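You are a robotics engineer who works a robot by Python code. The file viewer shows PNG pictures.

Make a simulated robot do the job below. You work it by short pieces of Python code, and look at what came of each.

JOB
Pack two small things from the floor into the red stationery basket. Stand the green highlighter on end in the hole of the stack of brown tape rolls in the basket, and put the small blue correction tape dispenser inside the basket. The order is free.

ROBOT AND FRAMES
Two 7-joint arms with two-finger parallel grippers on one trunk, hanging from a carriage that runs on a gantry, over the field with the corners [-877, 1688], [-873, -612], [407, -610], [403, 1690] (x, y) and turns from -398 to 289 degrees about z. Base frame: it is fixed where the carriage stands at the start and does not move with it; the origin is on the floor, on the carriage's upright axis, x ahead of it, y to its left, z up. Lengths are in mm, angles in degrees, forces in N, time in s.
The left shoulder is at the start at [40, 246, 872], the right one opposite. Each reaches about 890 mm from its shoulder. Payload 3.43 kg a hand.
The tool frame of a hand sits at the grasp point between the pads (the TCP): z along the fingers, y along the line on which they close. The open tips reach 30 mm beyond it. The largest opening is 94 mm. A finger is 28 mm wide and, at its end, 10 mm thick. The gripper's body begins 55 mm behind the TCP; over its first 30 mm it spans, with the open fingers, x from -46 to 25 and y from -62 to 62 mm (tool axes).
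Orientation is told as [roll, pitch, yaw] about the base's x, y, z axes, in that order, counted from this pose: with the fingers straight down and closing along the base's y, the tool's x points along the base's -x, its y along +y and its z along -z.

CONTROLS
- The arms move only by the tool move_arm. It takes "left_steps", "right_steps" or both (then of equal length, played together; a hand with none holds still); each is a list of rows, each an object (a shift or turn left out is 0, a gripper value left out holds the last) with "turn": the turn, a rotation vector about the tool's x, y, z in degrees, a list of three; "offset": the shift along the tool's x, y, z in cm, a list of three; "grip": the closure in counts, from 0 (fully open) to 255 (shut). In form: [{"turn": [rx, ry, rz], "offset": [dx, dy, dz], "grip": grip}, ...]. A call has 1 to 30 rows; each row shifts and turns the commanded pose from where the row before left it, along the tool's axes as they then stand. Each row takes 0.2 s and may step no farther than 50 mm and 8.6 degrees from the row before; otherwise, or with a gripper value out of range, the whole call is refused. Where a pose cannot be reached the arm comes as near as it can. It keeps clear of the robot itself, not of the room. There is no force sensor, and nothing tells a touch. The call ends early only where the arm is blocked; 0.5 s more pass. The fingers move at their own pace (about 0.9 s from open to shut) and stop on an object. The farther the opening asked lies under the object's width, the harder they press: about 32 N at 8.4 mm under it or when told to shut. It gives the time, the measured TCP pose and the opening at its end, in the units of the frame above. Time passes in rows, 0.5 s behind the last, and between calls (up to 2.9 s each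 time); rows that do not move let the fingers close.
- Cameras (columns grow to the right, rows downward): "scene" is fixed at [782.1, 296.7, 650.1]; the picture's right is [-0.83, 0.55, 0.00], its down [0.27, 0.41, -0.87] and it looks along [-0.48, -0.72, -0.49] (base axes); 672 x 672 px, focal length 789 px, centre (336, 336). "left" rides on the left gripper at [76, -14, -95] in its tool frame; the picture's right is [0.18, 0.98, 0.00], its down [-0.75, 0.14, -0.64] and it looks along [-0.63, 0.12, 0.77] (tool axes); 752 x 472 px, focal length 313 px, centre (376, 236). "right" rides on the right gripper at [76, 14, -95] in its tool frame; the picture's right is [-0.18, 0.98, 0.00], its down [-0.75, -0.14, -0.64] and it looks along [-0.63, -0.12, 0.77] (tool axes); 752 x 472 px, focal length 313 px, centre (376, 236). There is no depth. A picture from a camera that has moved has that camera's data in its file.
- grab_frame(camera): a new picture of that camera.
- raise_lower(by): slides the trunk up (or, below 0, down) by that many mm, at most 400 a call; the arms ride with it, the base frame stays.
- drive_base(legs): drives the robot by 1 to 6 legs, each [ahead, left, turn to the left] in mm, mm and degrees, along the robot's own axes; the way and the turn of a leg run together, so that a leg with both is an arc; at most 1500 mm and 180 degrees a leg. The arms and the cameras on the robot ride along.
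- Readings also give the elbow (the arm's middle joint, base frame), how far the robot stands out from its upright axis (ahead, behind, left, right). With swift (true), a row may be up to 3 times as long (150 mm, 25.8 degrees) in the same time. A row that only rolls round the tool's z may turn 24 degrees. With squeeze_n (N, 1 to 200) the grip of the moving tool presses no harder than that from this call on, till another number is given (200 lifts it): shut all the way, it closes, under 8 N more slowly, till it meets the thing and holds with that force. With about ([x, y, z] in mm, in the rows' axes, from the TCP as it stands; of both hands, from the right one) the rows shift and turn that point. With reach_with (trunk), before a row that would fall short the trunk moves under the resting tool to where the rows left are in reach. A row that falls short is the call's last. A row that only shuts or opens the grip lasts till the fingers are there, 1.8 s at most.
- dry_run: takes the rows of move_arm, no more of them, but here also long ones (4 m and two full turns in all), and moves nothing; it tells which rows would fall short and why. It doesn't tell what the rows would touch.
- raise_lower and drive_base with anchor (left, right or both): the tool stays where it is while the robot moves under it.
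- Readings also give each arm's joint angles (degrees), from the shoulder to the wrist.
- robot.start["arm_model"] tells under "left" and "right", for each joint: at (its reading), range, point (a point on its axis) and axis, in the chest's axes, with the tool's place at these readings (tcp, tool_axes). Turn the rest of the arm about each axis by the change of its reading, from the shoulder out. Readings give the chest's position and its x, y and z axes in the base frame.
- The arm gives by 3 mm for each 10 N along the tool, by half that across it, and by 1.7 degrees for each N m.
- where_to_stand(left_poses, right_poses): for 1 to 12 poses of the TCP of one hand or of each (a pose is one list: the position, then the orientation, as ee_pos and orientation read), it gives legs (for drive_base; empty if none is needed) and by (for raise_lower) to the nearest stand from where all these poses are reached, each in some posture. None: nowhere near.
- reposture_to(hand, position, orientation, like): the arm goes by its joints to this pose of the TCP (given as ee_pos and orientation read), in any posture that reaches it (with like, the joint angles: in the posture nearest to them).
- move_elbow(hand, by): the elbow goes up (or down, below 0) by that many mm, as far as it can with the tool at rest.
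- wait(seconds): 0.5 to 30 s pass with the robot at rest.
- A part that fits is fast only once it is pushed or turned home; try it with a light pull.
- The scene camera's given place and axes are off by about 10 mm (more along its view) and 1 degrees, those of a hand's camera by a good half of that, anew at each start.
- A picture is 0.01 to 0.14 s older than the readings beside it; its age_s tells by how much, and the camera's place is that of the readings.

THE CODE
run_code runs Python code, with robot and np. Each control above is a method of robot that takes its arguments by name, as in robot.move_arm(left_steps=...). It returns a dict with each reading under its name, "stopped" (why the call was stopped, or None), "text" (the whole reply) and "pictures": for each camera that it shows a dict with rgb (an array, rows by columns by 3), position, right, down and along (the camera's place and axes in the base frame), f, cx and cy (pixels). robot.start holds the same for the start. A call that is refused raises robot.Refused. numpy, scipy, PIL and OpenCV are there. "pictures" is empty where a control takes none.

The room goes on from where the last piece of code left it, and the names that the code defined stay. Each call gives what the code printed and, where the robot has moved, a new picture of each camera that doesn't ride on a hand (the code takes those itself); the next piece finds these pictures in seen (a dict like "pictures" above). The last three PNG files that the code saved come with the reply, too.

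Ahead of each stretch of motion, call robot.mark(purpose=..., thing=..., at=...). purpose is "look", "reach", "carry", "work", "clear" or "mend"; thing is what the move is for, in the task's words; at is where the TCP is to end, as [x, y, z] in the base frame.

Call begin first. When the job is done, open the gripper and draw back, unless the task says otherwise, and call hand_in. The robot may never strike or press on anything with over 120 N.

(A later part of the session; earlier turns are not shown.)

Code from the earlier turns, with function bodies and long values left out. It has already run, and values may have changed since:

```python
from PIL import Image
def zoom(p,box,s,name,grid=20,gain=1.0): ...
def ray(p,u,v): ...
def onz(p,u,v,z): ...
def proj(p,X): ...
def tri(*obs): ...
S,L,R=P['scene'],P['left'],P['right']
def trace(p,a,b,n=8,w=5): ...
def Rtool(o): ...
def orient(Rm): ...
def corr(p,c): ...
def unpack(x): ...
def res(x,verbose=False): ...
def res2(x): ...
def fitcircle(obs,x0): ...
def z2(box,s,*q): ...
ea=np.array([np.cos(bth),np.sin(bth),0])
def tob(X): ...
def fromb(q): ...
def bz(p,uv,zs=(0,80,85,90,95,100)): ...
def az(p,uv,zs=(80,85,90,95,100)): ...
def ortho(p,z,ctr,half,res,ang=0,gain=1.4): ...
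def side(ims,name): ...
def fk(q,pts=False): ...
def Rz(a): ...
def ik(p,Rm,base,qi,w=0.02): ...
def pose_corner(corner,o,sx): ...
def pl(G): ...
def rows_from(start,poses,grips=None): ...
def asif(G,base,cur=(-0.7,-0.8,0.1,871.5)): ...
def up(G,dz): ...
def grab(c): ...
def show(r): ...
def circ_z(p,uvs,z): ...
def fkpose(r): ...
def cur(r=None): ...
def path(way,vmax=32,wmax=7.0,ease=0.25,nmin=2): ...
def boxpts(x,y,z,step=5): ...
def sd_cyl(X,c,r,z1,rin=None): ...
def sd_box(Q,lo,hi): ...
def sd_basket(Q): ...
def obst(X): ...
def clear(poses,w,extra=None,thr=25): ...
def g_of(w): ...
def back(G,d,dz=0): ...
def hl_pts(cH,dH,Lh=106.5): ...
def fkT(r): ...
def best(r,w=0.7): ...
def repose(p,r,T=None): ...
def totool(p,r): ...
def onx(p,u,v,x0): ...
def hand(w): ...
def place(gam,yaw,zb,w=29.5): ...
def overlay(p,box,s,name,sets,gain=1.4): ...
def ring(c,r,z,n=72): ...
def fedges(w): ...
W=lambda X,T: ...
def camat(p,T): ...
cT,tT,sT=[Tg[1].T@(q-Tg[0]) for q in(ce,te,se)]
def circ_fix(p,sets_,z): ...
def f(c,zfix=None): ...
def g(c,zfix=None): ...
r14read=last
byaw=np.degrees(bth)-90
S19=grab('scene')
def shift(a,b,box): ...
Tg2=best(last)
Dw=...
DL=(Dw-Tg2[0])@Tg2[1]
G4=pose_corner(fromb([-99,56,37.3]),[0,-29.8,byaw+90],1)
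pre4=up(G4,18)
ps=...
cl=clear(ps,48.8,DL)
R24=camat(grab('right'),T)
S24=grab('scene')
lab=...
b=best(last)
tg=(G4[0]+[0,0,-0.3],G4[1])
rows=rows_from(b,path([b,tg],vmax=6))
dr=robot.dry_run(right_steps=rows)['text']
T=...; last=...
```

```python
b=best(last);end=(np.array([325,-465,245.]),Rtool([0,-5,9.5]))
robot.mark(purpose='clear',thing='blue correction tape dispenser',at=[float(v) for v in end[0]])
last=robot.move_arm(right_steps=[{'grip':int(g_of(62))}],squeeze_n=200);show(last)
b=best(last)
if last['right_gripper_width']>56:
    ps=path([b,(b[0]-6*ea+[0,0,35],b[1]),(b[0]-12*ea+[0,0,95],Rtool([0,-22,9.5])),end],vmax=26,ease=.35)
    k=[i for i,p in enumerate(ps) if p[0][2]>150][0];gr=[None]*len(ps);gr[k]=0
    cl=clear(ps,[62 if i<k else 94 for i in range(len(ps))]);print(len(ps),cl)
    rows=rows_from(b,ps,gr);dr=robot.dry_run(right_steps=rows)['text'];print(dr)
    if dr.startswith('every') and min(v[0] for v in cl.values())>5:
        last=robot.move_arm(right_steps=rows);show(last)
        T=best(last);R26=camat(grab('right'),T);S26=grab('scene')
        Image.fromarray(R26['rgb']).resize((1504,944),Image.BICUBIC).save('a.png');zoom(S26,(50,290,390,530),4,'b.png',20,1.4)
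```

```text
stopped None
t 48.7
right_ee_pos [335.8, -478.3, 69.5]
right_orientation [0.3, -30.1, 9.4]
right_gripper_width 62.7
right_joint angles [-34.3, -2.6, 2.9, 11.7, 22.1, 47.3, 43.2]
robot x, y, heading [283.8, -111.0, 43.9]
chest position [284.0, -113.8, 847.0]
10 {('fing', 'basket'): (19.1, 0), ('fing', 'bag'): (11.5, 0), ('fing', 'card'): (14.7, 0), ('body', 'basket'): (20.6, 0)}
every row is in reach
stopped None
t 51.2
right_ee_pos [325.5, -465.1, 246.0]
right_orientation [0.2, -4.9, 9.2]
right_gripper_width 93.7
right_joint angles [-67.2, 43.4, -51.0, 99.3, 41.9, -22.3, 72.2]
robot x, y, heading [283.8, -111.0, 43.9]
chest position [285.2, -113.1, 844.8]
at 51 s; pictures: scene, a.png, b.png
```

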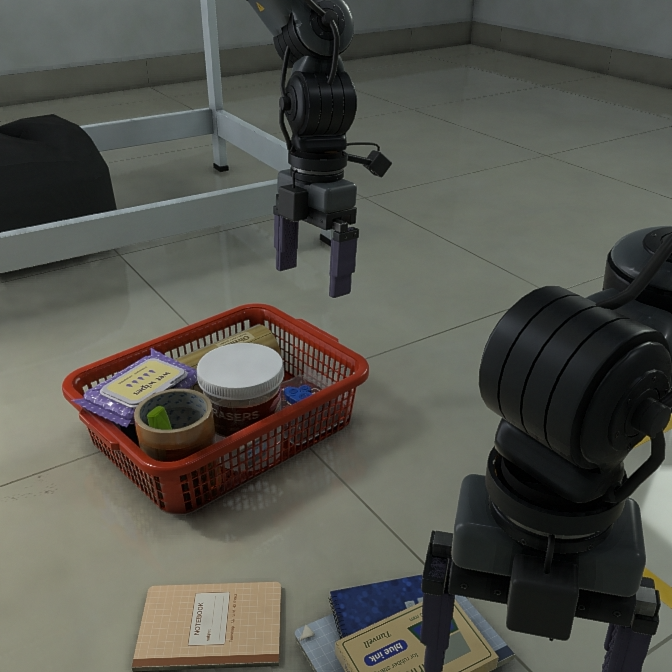

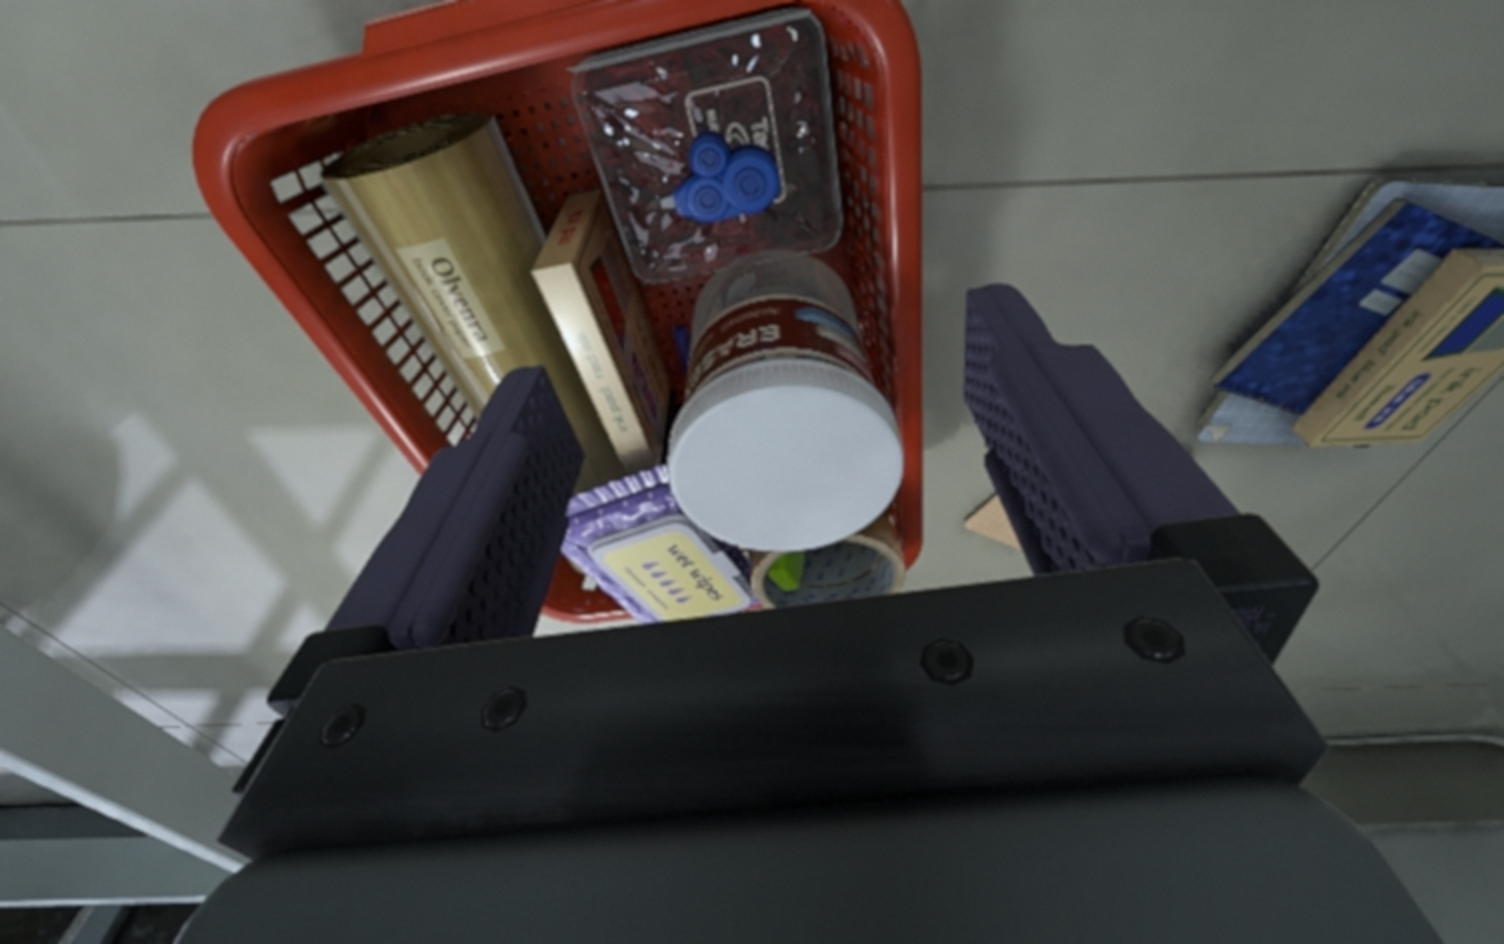

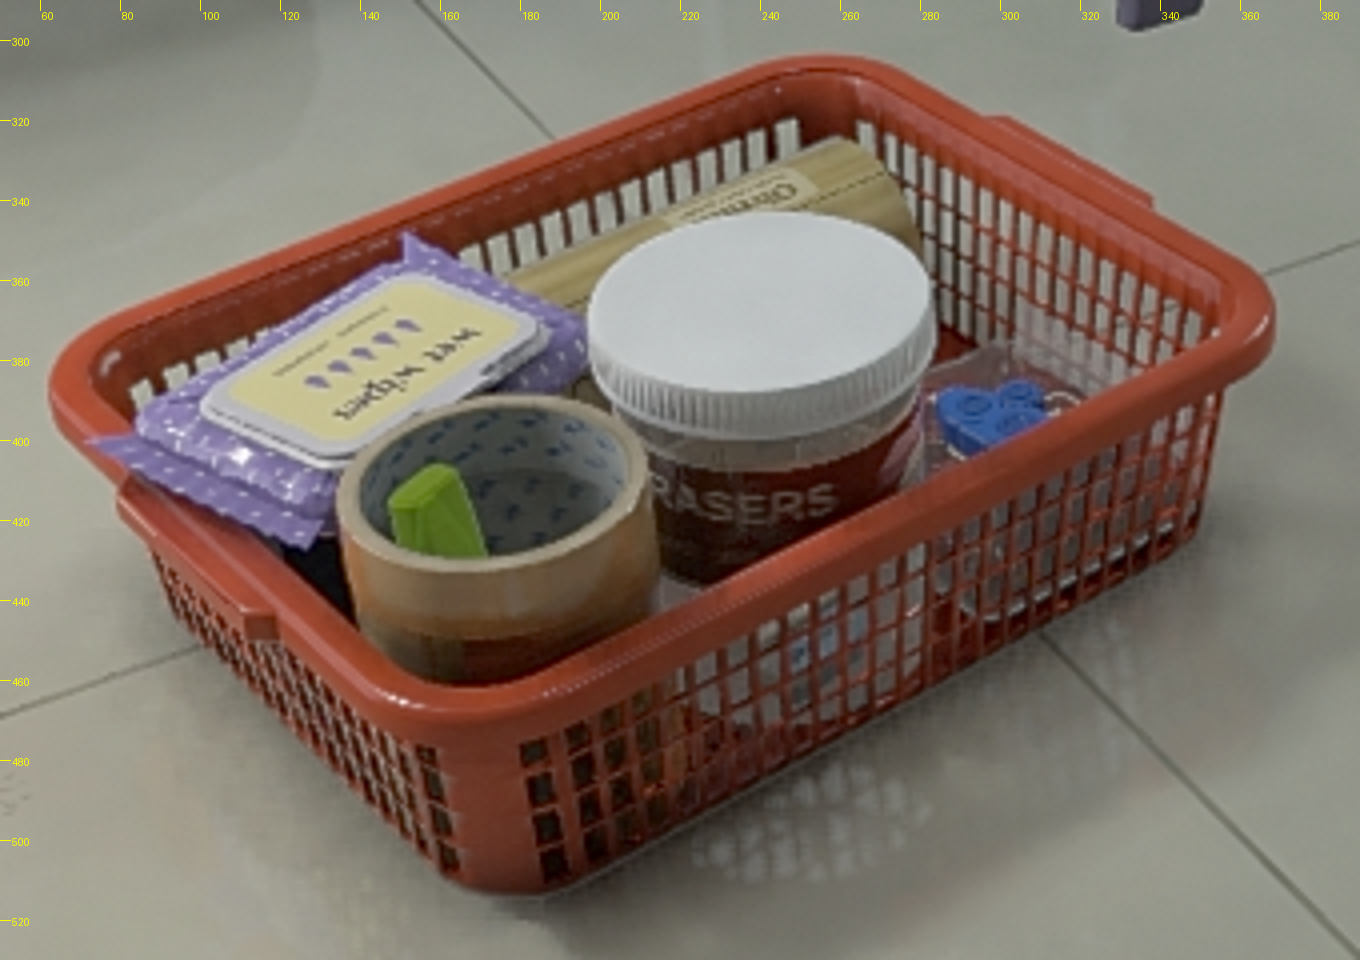

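```python
S27=grab('scene')
top,e=tri((S27,155.8,411.8),(R26,391.5,288.5));print('cap top',top,e)
tail=W(tT[None],best(r14read))[0];d=top-np.r_[tail[:2],3];print('tail',tail,'lean',np.degrees(np.arctan2(np.hypot(*d[:2]),d[2])),'len',np.linalg.norm(d))
for n,box in dict(basket=(70,440,200,520),far=(150,298,290,340),jar=(200,338,275,400),wipes=(80,350,180,388),tape=(178,390,214,450),notebook=(130,578,290,670),books=(292,570,415,670)).items():print(n,shift(S,S27,box))
print('highlighter since release',shift(S19,S27,(143,402,176,428)))
```

```text
cap top [ 554.04 -452.84  108.23] [array([0.7, 0.6]), array([-0.5,  0.8])]
tail [ 547.16 -433.55    6.94] lean 11.007712282458868 len 107.20607382322146
basket (array([-0.03, -0.19], dtype=float32), 0.997)
far (array([-0.43, -0.19], dtype=float32), 0.978)
jar (array([-0.23, -0.13], dtype=float32), 0.988)
wipes (array([-0.5 , -0.34], dtype=float32), 0.989)
tape (array([-0.66, -0.03], dtype=float32), 0.99)
notebook (array([ 0.01, -0.06], dtype=float32), 0.997)
books (array([0.01, 0.03], dtype=float32), 0.991)
highlighter since release (array([ 0.02, -0.14], dtype=float32), 0.99)
at 51 s; pictures: none, as the robot has not moved
```

Request:
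hand_in()

```text
Handed in.
```

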